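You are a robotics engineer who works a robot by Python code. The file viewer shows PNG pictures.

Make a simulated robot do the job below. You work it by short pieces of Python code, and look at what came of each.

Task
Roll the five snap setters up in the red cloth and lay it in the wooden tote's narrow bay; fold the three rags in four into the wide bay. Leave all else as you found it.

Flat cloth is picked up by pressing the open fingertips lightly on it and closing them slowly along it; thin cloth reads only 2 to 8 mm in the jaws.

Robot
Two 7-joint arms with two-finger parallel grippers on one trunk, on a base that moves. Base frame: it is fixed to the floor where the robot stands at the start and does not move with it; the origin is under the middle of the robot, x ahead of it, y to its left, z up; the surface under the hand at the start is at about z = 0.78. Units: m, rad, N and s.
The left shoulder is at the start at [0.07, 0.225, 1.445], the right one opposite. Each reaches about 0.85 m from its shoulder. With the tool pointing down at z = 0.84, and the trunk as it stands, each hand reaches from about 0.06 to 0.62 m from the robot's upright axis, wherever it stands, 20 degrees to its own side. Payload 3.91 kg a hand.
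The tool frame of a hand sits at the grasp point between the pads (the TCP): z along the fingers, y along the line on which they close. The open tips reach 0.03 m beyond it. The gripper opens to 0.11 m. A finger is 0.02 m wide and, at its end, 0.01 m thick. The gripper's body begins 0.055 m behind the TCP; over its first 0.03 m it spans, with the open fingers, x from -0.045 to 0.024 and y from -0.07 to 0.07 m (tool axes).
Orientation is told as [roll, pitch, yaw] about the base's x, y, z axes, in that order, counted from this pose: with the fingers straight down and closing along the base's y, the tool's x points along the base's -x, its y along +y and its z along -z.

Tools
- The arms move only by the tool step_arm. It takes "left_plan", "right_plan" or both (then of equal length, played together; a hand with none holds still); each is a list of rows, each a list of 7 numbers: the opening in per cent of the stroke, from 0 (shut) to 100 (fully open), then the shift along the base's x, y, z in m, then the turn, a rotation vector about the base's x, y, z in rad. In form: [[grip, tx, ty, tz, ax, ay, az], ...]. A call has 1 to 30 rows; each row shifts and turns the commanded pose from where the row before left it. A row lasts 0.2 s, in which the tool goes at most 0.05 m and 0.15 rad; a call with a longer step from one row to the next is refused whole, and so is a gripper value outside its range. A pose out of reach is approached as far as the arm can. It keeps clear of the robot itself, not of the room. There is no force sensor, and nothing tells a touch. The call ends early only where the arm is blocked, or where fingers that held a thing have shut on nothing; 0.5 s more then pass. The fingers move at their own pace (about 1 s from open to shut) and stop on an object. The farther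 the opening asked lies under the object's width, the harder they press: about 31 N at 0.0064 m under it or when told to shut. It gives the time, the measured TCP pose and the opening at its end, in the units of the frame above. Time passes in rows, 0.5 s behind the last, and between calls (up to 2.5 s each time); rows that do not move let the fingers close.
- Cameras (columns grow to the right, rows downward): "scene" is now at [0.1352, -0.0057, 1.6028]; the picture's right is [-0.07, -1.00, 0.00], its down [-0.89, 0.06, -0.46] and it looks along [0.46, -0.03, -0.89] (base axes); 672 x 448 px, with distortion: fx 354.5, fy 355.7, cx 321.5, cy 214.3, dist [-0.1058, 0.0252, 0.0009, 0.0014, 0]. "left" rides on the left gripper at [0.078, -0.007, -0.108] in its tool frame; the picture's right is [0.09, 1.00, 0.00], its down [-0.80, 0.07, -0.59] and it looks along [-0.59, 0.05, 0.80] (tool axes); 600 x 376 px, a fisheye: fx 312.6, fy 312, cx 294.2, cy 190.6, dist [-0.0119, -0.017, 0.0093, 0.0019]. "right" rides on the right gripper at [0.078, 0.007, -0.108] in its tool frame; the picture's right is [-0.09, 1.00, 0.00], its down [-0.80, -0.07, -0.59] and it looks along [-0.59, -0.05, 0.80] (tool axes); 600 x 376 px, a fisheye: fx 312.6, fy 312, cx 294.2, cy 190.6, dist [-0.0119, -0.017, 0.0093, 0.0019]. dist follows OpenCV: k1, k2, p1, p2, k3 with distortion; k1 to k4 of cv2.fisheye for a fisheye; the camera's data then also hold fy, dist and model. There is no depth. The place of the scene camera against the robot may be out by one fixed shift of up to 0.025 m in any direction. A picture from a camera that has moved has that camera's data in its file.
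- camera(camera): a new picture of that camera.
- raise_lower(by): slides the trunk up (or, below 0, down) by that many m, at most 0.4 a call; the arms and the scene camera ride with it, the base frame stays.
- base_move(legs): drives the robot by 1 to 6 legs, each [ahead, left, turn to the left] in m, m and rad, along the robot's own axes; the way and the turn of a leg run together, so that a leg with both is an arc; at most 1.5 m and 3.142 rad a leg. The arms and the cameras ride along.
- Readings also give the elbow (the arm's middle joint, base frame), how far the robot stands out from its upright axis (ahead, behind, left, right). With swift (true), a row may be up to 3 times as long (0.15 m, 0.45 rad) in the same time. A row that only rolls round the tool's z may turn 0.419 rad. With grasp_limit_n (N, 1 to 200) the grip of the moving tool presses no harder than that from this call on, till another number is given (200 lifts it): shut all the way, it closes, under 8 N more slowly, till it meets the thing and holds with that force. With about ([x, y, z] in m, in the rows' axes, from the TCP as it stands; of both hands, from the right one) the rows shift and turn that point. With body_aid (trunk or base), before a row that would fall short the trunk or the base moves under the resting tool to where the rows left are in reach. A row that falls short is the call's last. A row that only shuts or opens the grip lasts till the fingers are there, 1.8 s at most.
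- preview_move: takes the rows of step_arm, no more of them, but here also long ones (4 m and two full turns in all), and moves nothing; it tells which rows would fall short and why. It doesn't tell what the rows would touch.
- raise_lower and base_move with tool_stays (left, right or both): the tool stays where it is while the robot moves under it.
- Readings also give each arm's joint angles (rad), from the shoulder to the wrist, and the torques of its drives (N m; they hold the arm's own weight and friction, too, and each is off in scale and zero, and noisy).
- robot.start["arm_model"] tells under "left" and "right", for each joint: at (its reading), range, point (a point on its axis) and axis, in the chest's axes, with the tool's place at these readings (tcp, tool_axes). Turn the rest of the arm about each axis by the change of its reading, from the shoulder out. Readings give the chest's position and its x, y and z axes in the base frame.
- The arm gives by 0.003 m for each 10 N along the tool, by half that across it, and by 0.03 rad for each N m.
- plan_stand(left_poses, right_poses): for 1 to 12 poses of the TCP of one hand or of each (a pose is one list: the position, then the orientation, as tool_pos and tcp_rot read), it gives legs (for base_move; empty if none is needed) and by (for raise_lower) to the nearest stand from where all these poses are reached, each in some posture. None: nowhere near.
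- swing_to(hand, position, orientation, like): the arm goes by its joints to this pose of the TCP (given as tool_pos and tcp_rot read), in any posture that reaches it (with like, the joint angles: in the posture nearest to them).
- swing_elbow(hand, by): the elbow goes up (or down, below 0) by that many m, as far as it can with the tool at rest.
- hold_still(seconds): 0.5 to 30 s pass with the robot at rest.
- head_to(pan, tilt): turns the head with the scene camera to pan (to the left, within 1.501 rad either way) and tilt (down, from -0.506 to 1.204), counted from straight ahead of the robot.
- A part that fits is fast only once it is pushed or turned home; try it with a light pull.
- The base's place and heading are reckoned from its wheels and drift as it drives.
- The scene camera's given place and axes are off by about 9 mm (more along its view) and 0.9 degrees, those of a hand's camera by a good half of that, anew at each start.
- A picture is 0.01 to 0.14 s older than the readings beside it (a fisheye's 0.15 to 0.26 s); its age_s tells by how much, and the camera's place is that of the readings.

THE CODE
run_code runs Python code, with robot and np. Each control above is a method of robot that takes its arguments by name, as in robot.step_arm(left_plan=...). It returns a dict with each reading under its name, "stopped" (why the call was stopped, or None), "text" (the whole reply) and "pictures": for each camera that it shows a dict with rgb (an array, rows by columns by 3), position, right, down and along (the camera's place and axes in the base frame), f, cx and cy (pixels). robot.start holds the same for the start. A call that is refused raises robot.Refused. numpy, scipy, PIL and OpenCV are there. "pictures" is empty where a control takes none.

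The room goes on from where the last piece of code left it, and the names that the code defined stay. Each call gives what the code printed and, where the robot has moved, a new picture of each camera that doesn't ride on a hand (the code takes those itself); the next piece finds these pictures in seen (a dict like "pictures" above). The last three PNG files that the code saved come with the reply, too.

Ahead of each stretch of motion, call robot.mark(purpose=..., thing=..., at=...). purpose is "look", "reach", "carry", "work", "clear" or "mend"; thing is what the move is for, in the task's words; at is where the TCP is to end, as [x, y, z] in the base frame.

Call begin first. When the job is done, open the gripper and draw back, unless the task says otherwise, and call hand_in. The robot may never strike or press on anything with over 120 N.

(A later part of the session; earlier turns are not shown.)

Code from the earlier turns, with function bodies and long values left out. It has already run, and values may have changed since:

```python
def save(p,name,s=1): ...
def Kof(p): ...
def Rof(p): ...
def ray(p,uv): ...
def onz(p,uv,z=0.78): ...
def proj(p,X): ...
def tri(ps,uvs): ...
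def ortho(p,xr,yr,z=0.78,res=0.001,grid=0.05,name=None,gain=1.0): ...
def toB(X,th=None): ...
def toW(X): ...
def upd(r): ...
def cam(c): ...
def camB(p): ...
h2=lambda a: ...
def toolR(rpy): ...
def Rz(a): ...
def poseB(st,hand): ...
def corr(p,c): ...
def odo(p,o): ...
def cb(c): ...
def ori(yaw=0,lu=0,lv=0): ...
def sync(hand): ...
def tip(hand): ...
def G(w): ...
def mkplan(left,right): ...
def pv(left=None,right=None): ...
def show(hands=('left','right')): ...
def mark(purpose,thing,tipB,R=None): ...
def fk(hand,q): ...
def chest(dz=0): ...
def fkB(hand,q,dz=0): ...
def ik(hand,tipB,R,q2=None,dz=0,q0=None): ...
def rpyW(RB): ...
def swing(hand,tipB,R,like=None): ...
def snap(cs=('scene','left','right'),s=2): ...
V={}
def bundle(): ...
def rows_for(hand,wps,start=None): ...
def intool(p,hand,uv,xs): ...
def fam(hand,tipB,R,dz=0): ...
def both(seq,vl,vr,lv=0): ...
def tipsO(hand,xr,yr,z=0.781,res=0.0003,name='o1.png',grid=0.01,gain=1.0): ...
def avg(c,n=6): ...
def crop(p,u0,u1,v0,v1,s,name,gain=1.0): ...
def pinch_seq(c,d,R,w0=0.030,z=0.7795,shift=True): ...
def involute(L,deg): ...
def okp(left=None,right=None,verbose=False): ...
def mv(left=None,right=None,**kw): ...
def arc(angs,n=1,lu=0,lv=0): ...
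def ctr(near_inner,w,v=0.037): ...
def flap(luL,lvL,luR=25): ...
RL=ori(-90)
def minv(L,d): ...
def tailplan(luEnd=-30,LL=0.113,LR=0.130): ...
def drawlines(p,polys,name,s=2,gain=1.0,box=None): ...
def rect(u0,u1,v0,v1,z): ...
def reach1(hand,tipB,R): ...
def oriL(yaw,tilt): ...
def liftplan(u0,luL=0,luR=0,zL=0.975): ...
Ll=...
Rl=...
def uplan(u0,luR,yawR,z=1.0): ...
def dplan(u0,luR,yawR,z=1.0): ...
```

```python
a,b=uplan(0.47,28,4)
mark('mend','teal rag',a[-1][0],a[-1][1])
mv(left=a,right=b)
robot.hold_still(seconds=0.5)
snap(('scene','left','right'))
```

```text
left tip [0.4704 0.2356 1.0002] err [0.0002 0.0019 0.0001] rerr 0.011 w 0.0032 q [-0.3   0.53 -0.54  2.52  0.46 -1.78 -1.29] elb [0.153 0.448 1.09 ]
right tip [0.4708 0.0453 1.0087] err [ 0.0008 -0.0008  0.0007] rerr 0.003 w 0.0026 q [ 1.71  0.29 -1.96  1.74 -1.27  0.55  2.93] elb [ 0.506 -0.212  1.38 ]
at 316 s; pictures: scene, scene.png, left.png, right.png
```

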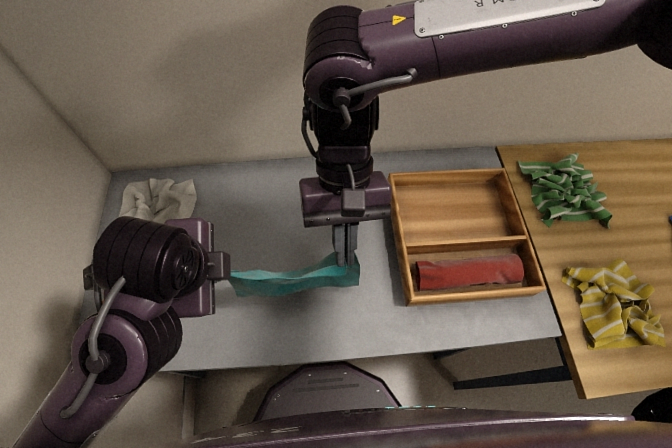

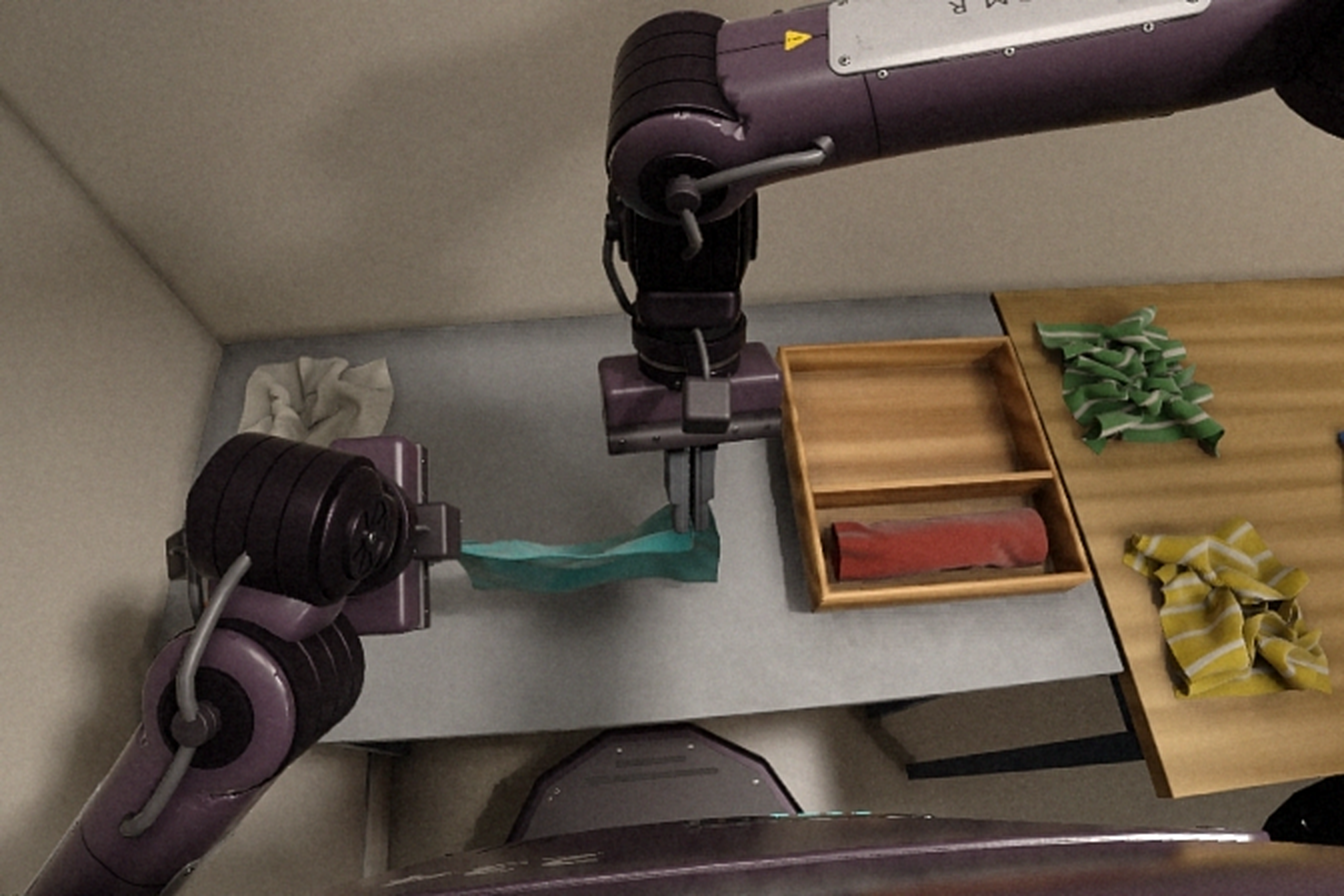

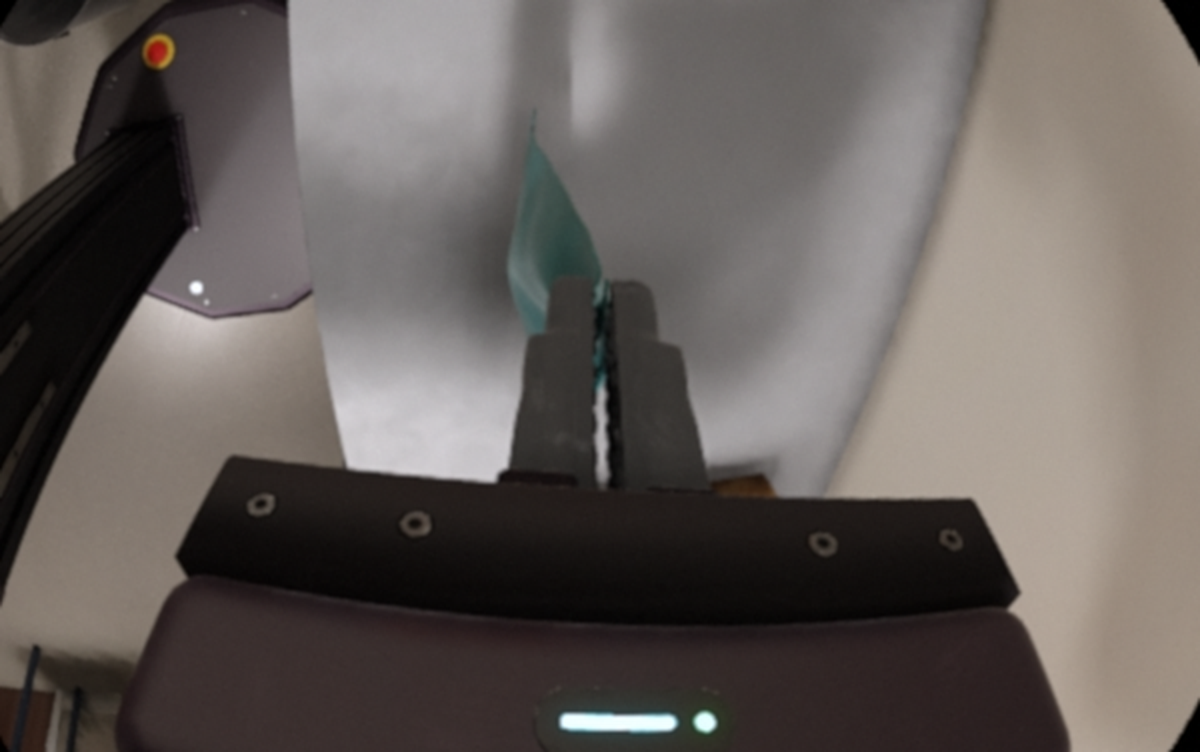

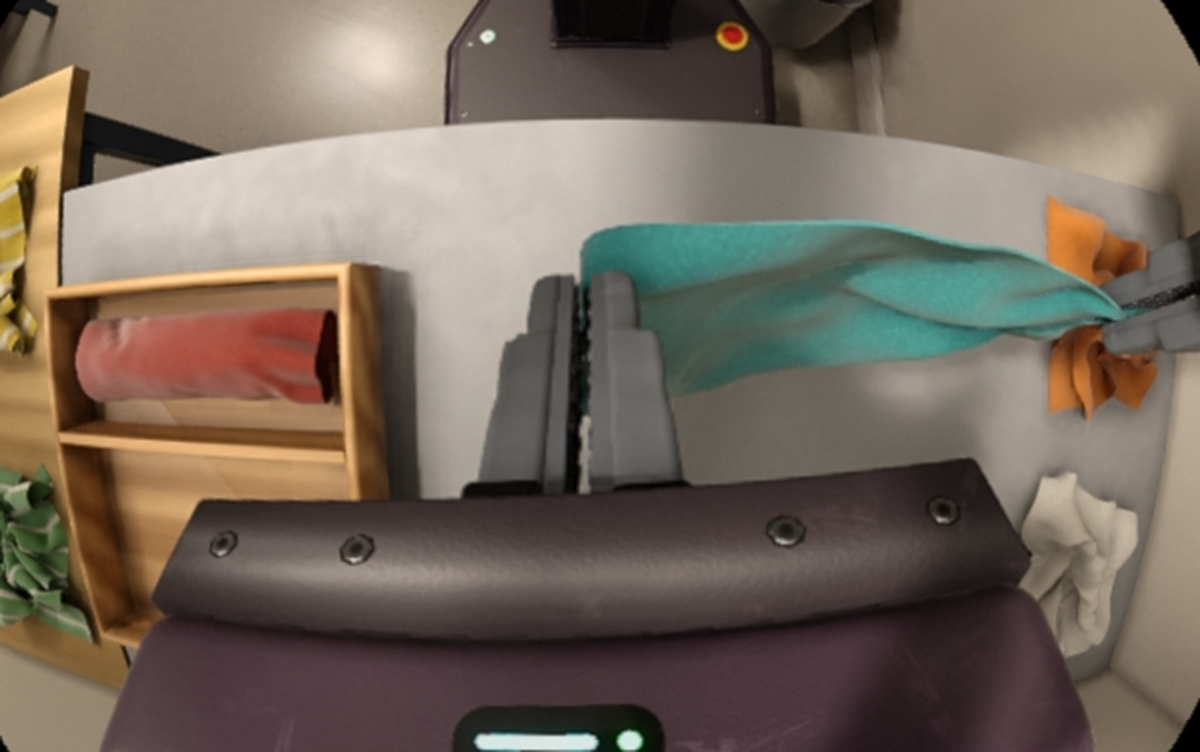

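```python
V['scene']=avg('scene',3);V['left']=avg('left',3)
X,e=tri([V['scene'],V['left']],[h2((475,586)),h2((534,110))]);print('BL',X.round(4),e)
print('BR',onz(V['scene'],h2((717,581)),X[2])[0].round(4))
c,d=dplan(0.47,28,4)
if 0.787<X[2]<0.83:
    mark('work','teal rag',c[-1][0],c[-1][1])
    mv(left=c,right=d)
    snap(('scene','left','right'))
```

```text
BL [0.4913 0.2462 0.8084] [0.0036, 0.0036]
BR [0.4817 0.0061 0.8084]
left tip [0.5708 0.2351 0.809 ] err [ 0.0006  0.0012 -0.001 ] rerr 0.009 w 0.0032 q [-0.13  0.02 -0.28  1.71  0.39 -1.45 -1.68] elb [0.194 0.307 1.048]
right tip [0.5459 0.0456 0.8102] err [ 0.001  -0.0006  0.0002] rerr 0.008 w 0.0026 q [ 1.27  0.22 -2.    1.41 -1.05 -0.14  2.77] elb [ 0.496 -0.192  1.252]
at 318 s; pictures: scene, scene.png, left.png, right.png
```

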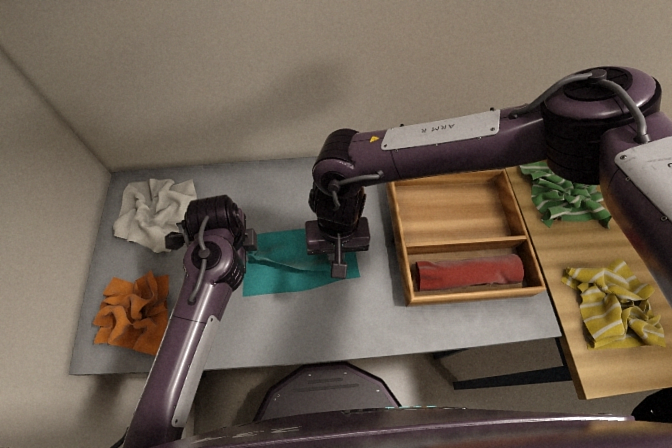

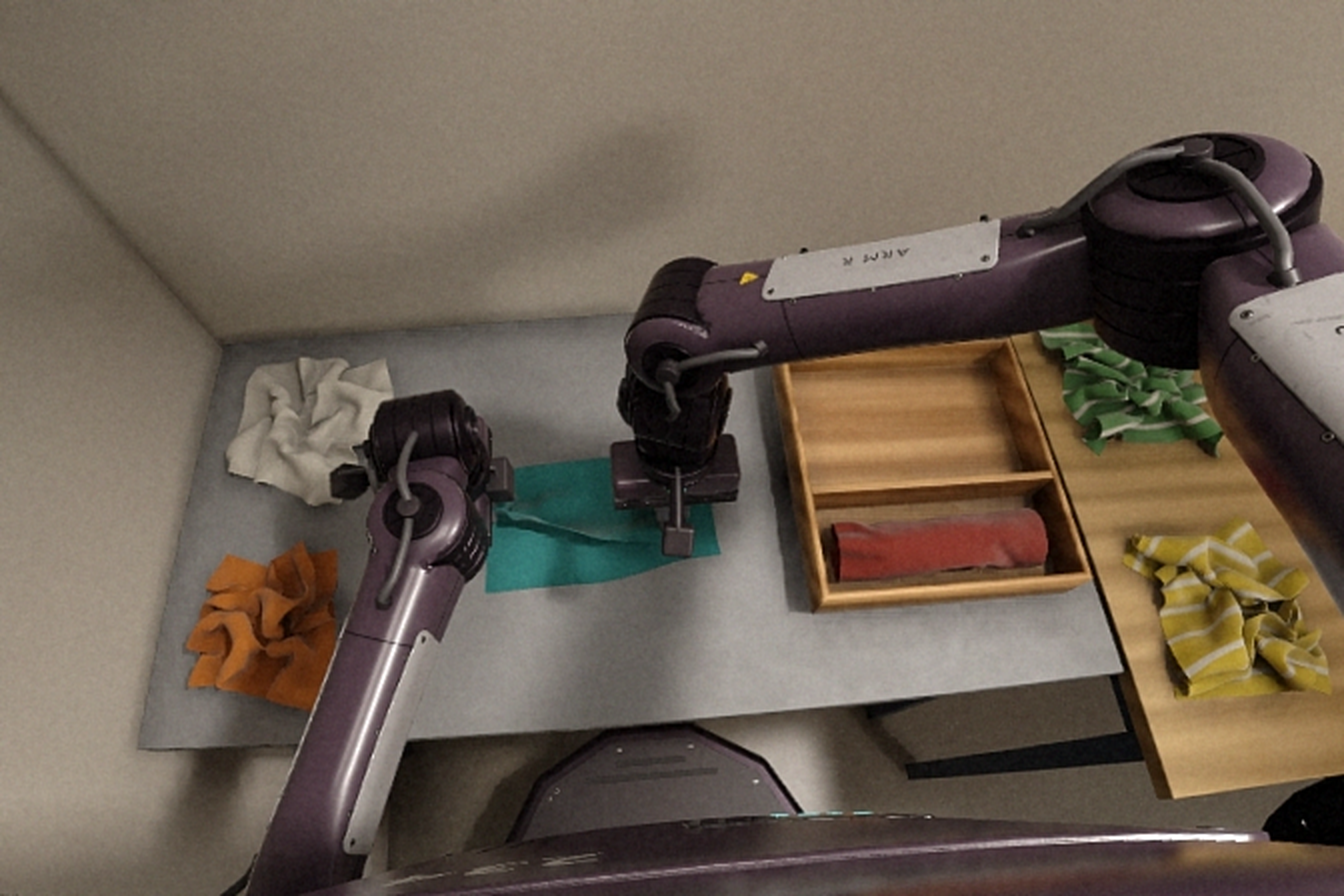

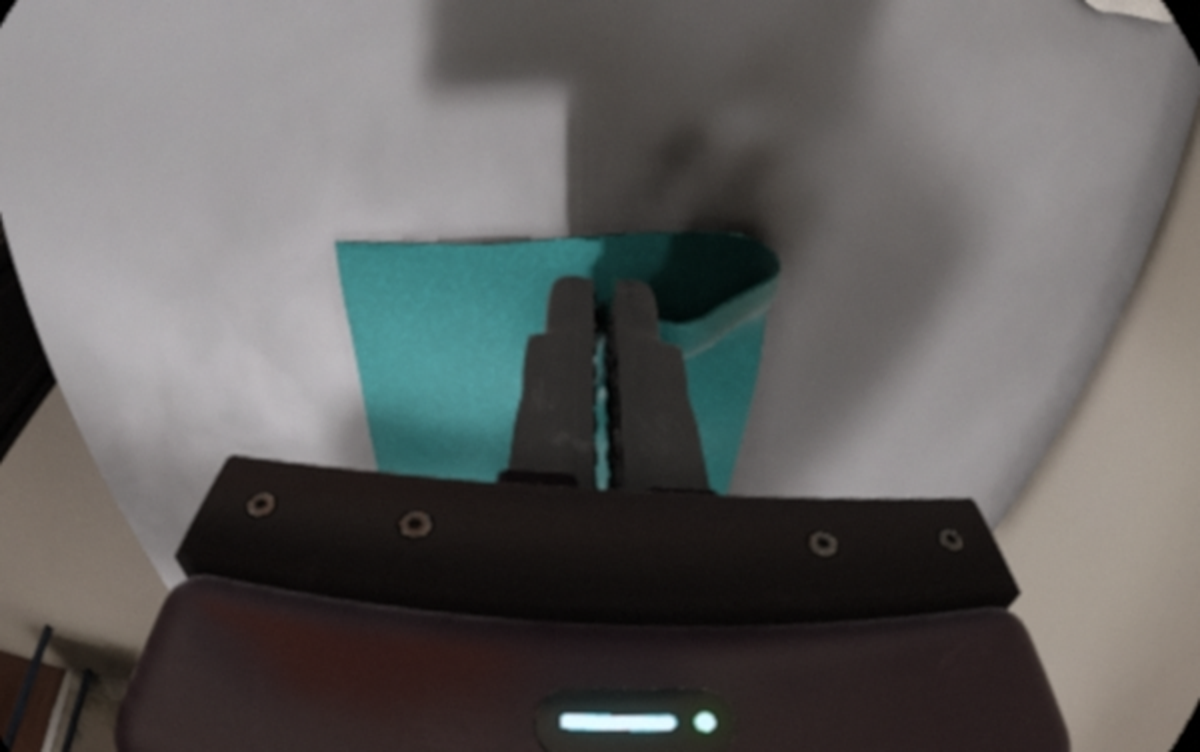

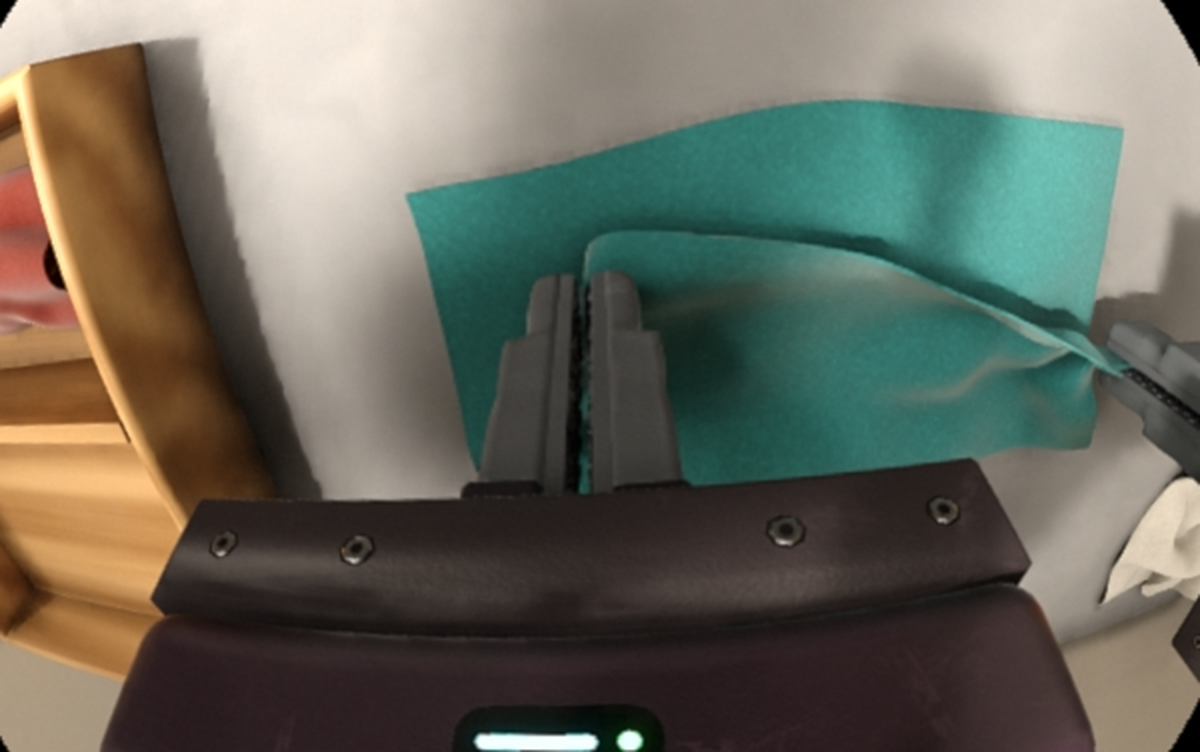

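```python
V['left']=avg('left',3);V['right']=avg('right',3);V['scene']=avg('scene',4)
a=tipsO('left',(0.47,0.67),(0.10,0.30),z=0.783,res=0.00025,name='o1.png',gain=1.5)
b=tipsO('right',(0.47,0.67),(-0.04,0.28),z=0.783,res=0.0003,name='o2.png',gain=1.2)
c=ortho(V['scene'],(0.46,0.68),(-0.04,0.28),z=0.783,res=0.0003,grid=0.01,name='o3.png',gain=1.5)
print(onz(V['left'],h2((336,241)),0.781),onz(V['right'],h2((1123,128)),0.781),onz(V['right'],h2((407,195)),0.781))
```

```text
[[0.4964 0.2416 0.781 ]] [[0.4962 0.242  0.781 ]] [[ 0.5191 -0.0054  0.781 ]]
at 318 s; pictures: o1.png, o2.png, o3.png
```

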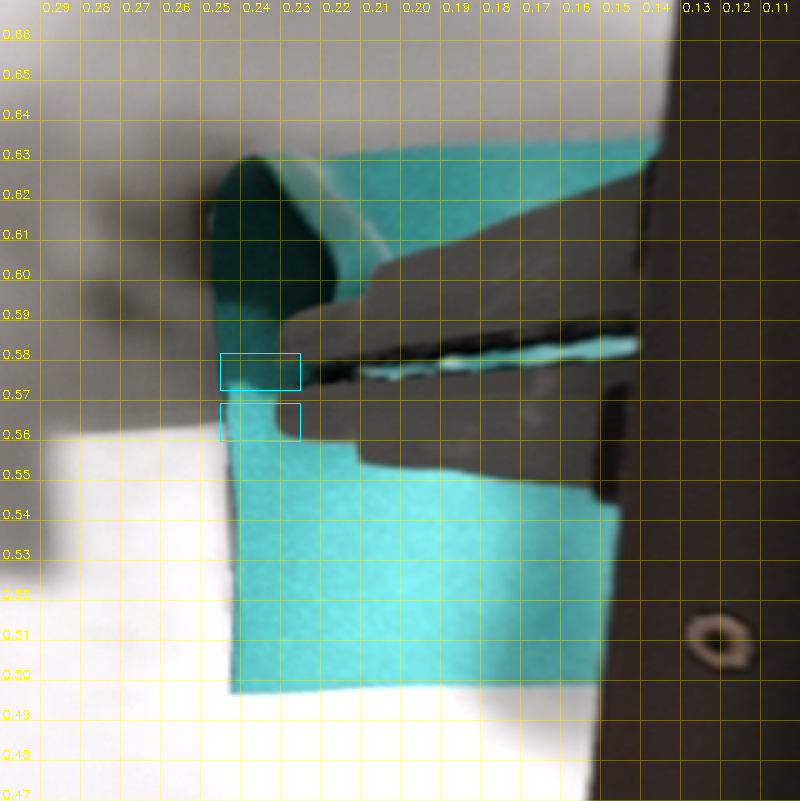

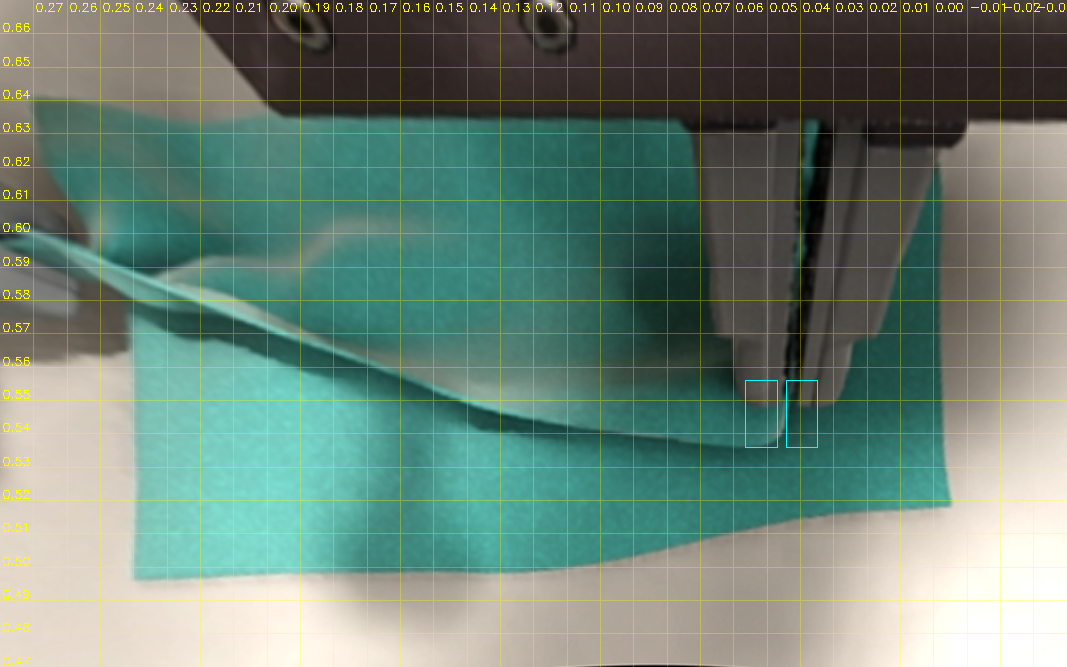

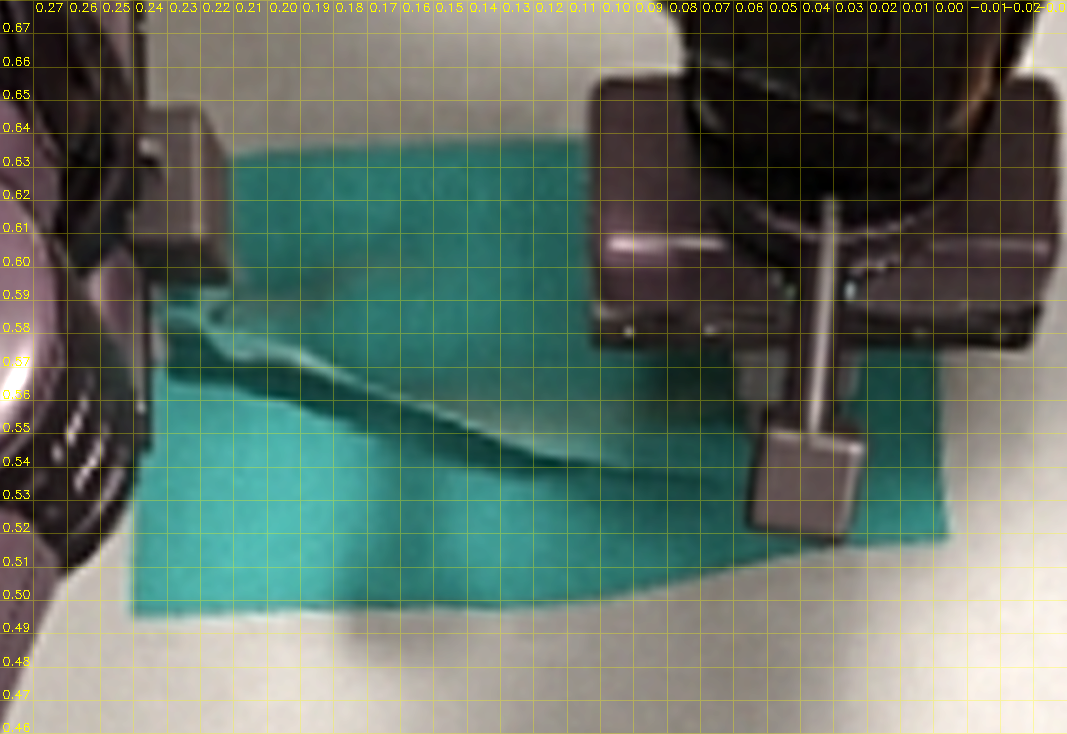

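```python
R0=ori(0)
Lw=[([0.545,0.236,0.797],ori(-90,-3),0,2),([0.533,0.236,0.785],RL,0,2)]
Rw=[([0.533,0.042,0.797],ori(0,1),0,2),([0.526,0.040,0.7845],R0,0,2)]
Lo=[([0.533-0.005,0.236,0.7845],RL,G(0.014),1),([0.533-0.011,0.236,0.7842],RL,G(0.026),1),([0.533-0.017,0.236,0.7842],RL,G(0.038),1),([0.533-0.018,0.236,0.786],RL,G(0.040),1)]
Ro=[([0.526,0.040-0.004,0.784],R0,G(0.012),1),([0.526,0.040-0.009,0.7837],R0,G(0.022),1),([0.526,0.040-0.014,0.7837],R0,G(0.032),1),([0.526,0.040-0.015,0.7855],R0,G(0.034),1)]
Lu=[([0.513,0.238,0.81],RL,G(0.040),2),([0.51,0.26,0.85],ori(-90,-4),G(0.035),2)]
Ru=[([0.526,0.026,0.81],R0,G(0.034),2),([0.535,0.05,0.85],R0,G(0.034),2)]
print(okp(Lw+Lo+Lu,Rw+Ro+Ru,True))
mark('work','teal rag',Lw[-1][0],RL)
mv(left=Lw+Lo,right=Rw+Ro)
mark('clear','teal rag',Lu[-1][0],Lu[-1][1])
mv(left=Lu,right=Ru)
snap(('scene','left','right'))
```

```text
PREVIEW 12 every row is in reach
True
left tip [0.5155 0.2369 0.7856] err [ 0.0005  0.0011 -0.0004] rerr 0.007 w 0.0408 q [-0.23  0.03 -0.28  1.73  0.38 -1.49 -1.68] elb [0.165 0.309 1.052]
right tip [0.5266 0.0237 0.7858] err [ 0.0007 -0.0013  0.0003] rerr 0.004 w 0.0347 q [ 1.18  0.31 -1.99  1.49 -1.   -0.33  2.74] elb [ 0.481 -0.219  1.231]
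left tip [0.5103 0.2613 0.8503] err [0.0001 0.0014 0.0003] rerr 0.009 w 0.0348 q [-0.31  0.11 -0.26  1.99  0.39 -1.59 -1.67] elb [0.142 0.335 1.057]
right tip [0.5354 0.0496 0.8512] err [ 0.0005 -0.0003  0.0012] rerr 0.004 w 0.0348 q [ 1.29  0.29 -1.91  1.6  -1.16 -0.28  2.87] elb [ 0.495 -0.211  1.26 ]
at 322 s; pictures: scene, scene.png, left.png, right.png
```

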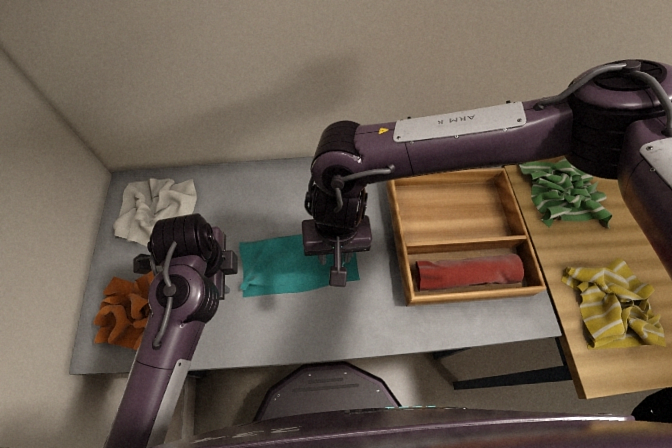

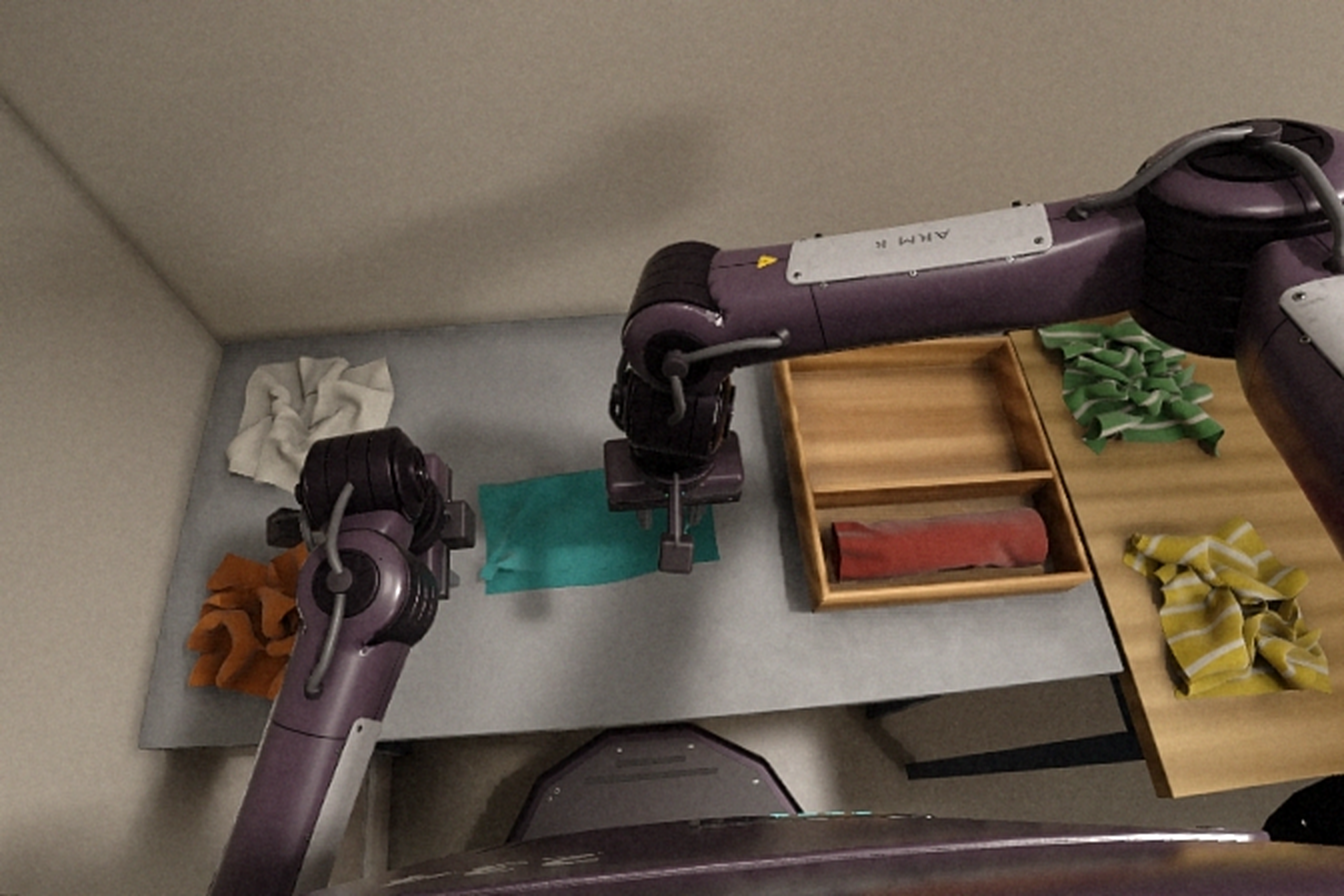

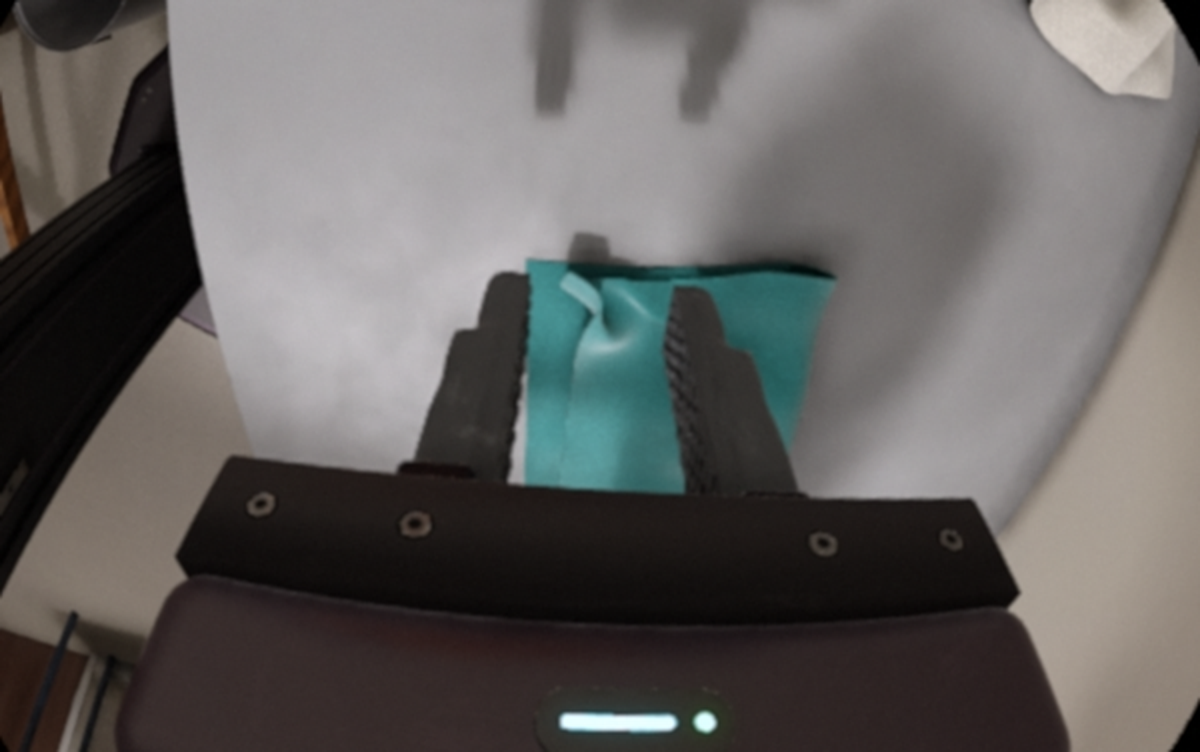

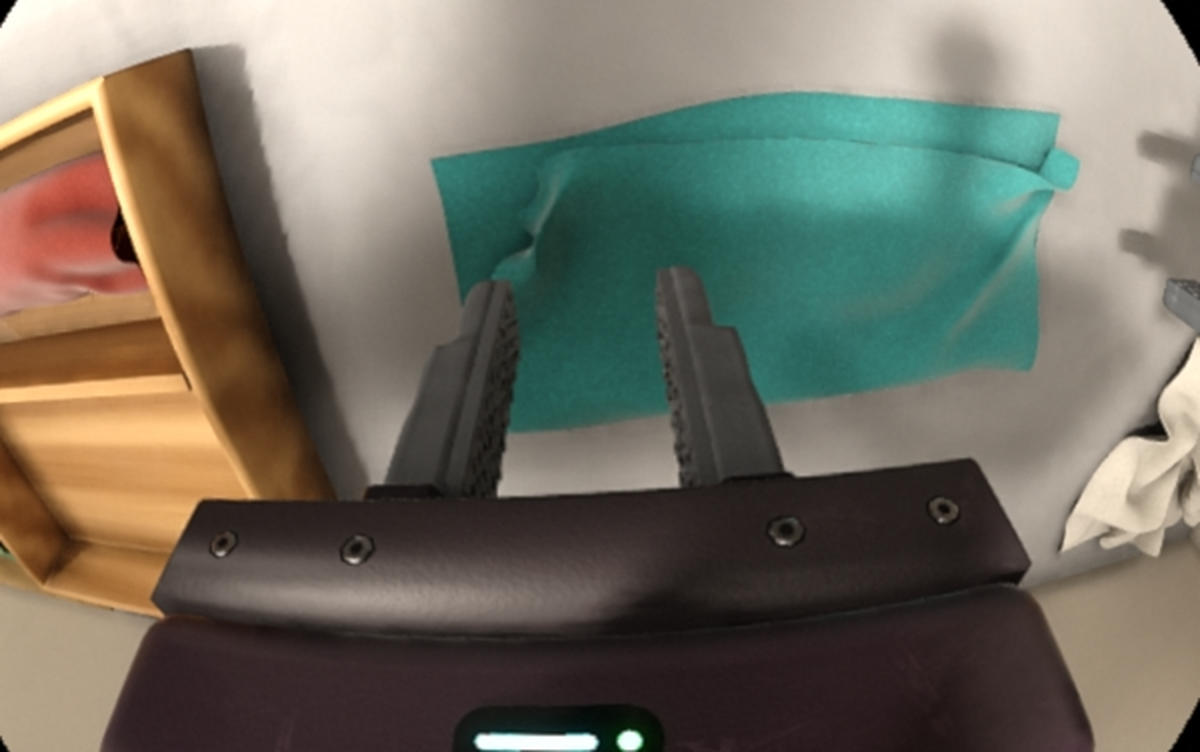

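```python
V['left']=avg('left',4);V['right']=avg('right',4);V['scene']=avg('scene',4)
crop(V['left'],255,345,110,200,9,'c1.png',1.4)
crop(V['right'],210,310,60,160,9,'c2.png',1.5)
b=tipsO('right',(0.47,0.67),(-0.04,0.28),z=0.784,res=0.0003,name='o2.png',gain=1.3)
```

```text
at 322 s; pictures: c1.png, c2.png, o2.png
```

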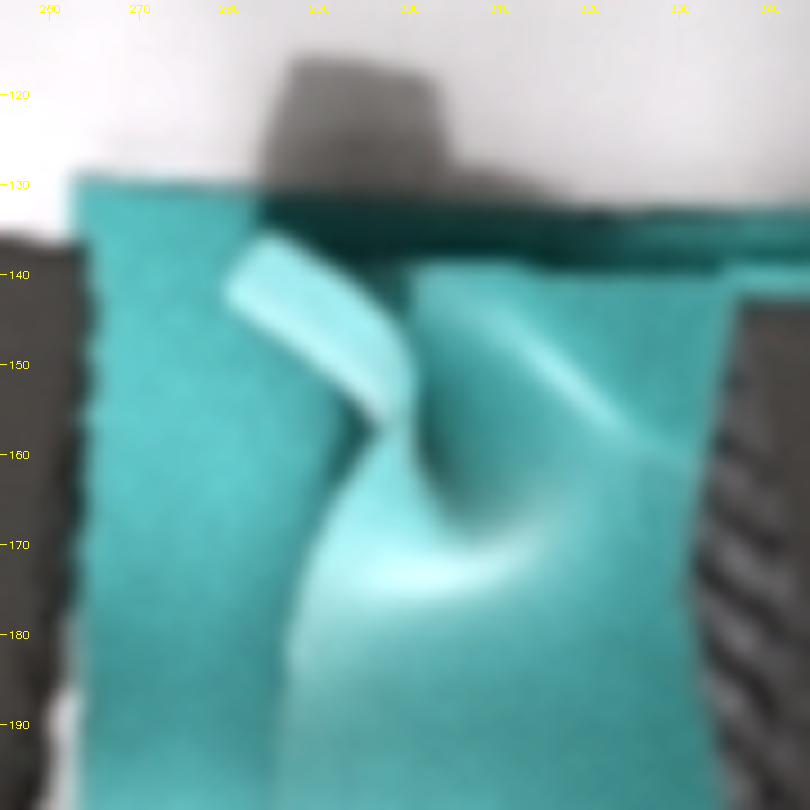

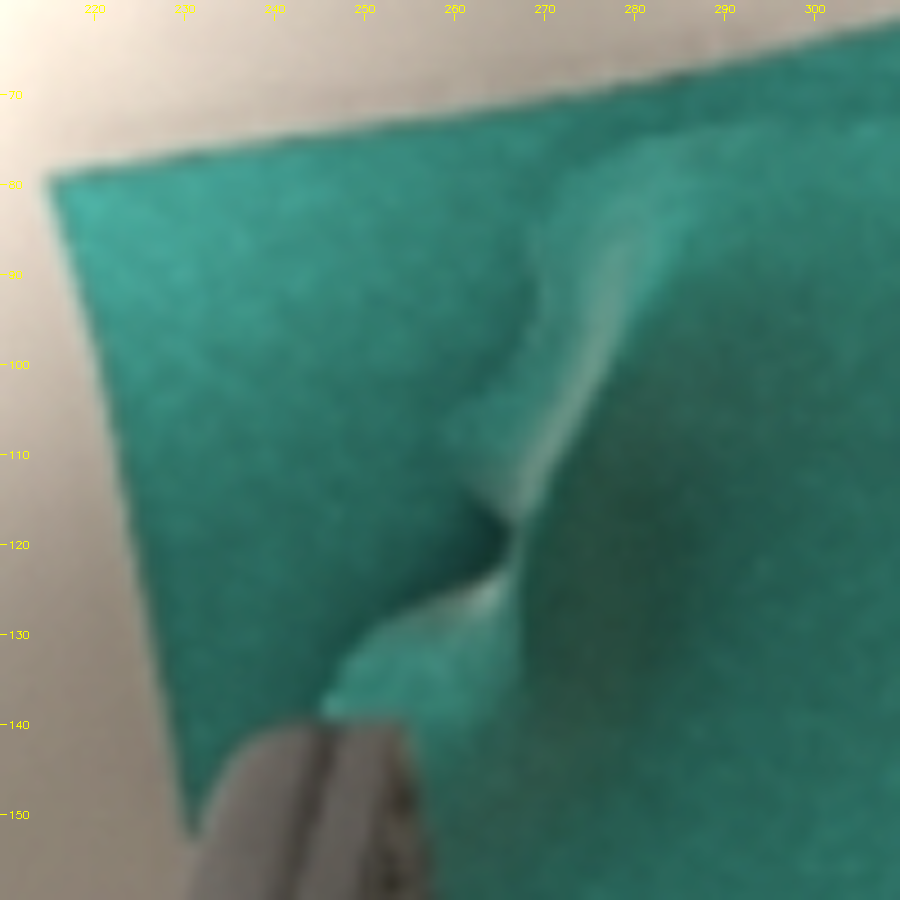

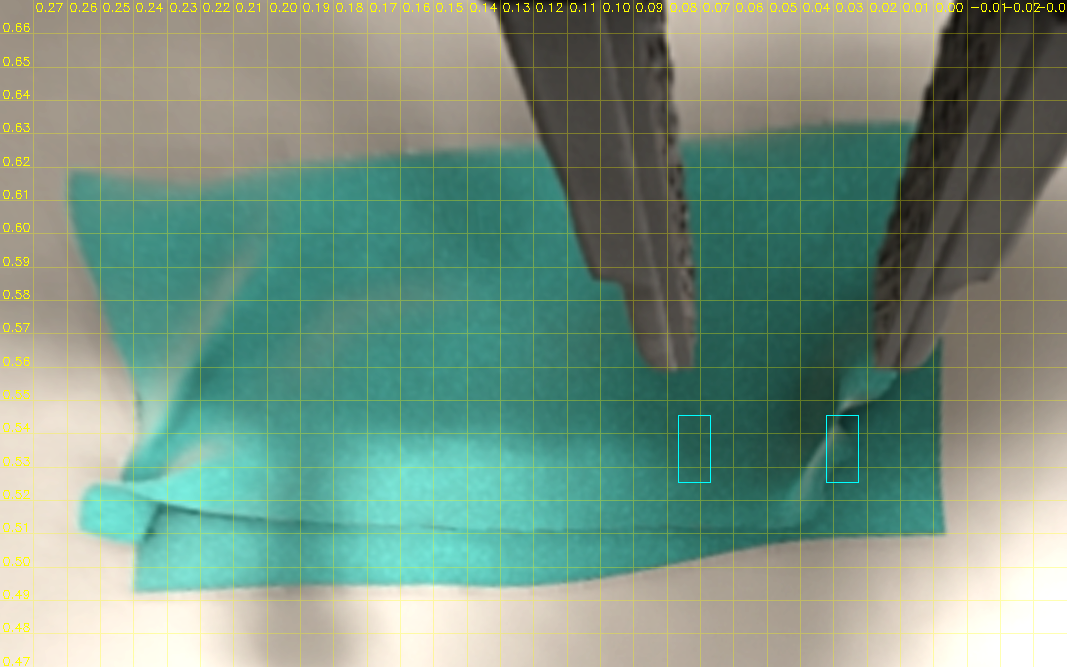

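```python
cm=[0.561,0.120];RM=ori(3)
Rw=[([0.555,0.10,0.835],ori(2),G(0.046),2),([cm[0],cm[1],0.80],RM,G(0.046),2),([cm[0],cm[1],0.7805],RM,G(0.046),3)]
Lw=[([0.52,0.30,0.86],ori(-90,-4),G(0.035),3)]
mark('reach','teal rag',Rw[-1][0],RM)
mv(left=Lw,right=Rw)
V['right']=avg('right',2);save(V['right'],'c1.png',2)
Rc=[([cm[0]+0.0002*(i%2),cm[1],0.7805],RM,G(w),1) for i,w in enumerate([0.041,0.036,0.031,0.026,0.021,0.016,0.012])]
mv(right=Rc)
snap(('left','right'))
```

```text
left tip [0.5209 0.3008 0.8599] err [ 0.0007  0.0009 -0.0001] rerr 0.007 w 0.0348 q [-0.3   0.06 -0.12  2.    0.34 -1.62 -1.78] elb [0.146 0.321 1.056]
right tip [0.5618 0.1197 0.782 ] err [ 0.0009 -0.0004  0.0015] rerr 0.004 w 0.0458 q [ 1.15 -0.02 -1.97  1.11 -1.04 -0.21  2.68] elb [ 0.485 -0.118  1.22 ]
right tip [0.5624 0.1202 0.7822] err [0.0014 0.0001 0.0017] rerr 0.004 w 0.0109 q [ 1.15 -0.02 -1.96  1.11 -1.05 -0.21  2.68] elb [ 0.485 -0.118  1.22 ]
at 328 s; pictures: scene, c1.png, left.png, right.png
```

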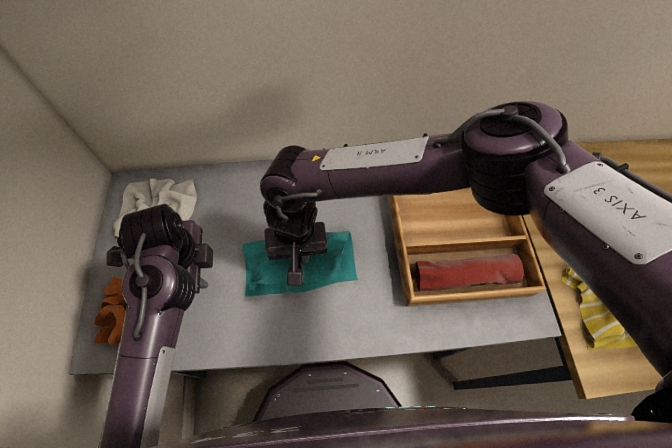

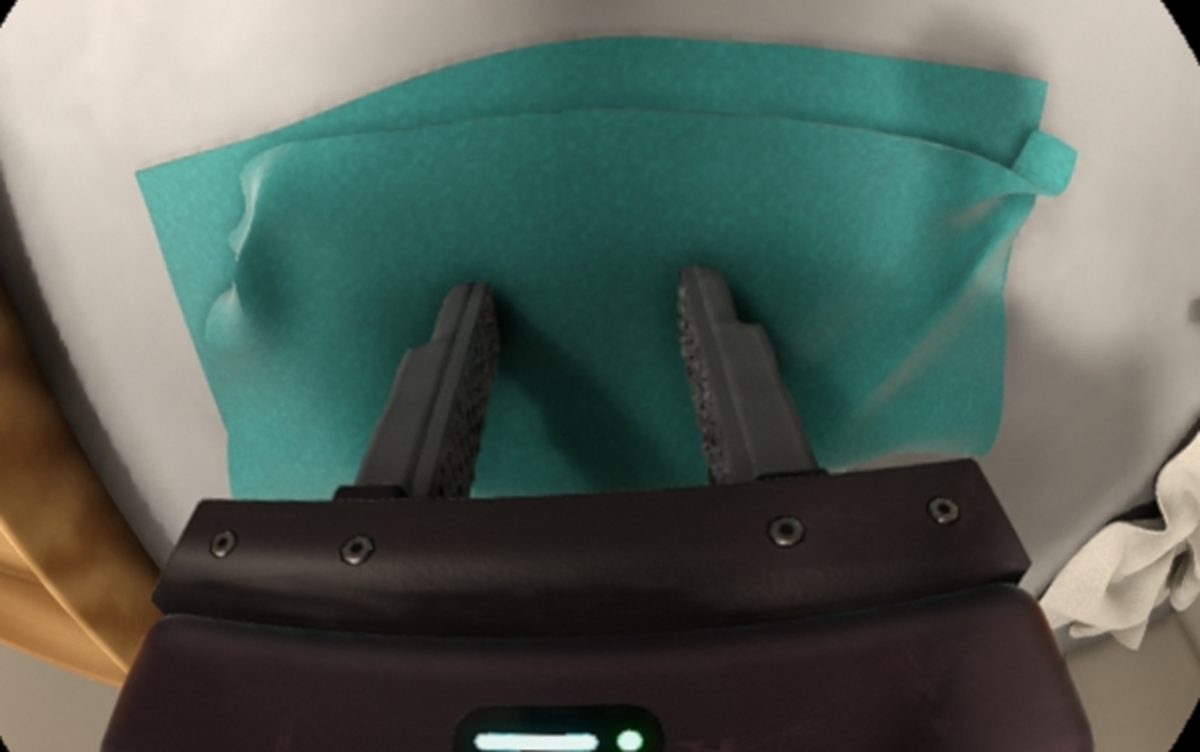

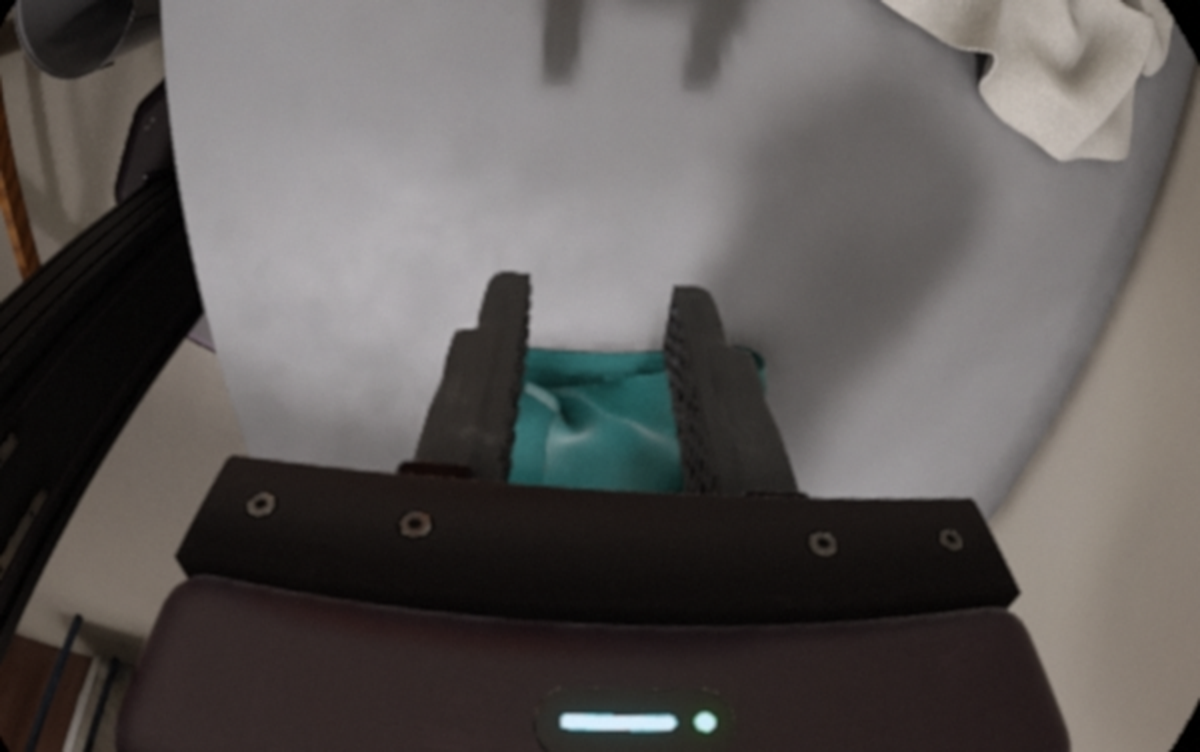

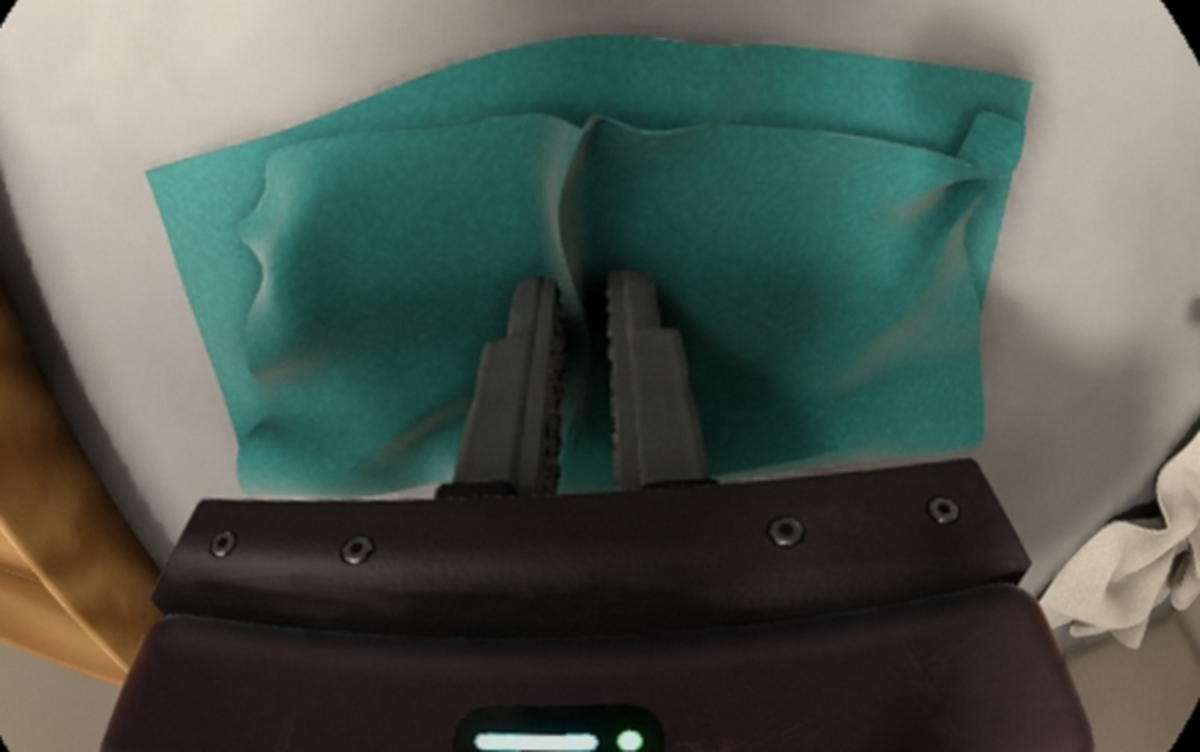

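```python
p=avg('right',4);V['right']=p
for nm,a,b in[('BR',(136,173),(146,172)),('BL',(1047,81),(1031,82))]:
    print(nm,onz(p,h2(a),0.781)[0].round(4),onz(p,h2(b),0.781)[0].round(4))
crop(p,230,380,5,155,6,'c1.png',1.8)
b=tipsO('right',(0.47,0.67),(-0.04,0.28),z=0.783,res=0.0003,name='o2.png',gain=1.4)
crop(avg('scene',4),235,365,220,305,8,'c2.png',1.7)
```

```text
BR [ 0.512  -0.0039  0.781 ] [0.5125 0.0001 0.781 ]
BL [0.494  0.2429 0.781 ] [0.4954 0.2371 0.781 ]
at 328 s; pictures: c1.png, o2.png, c2.png
```

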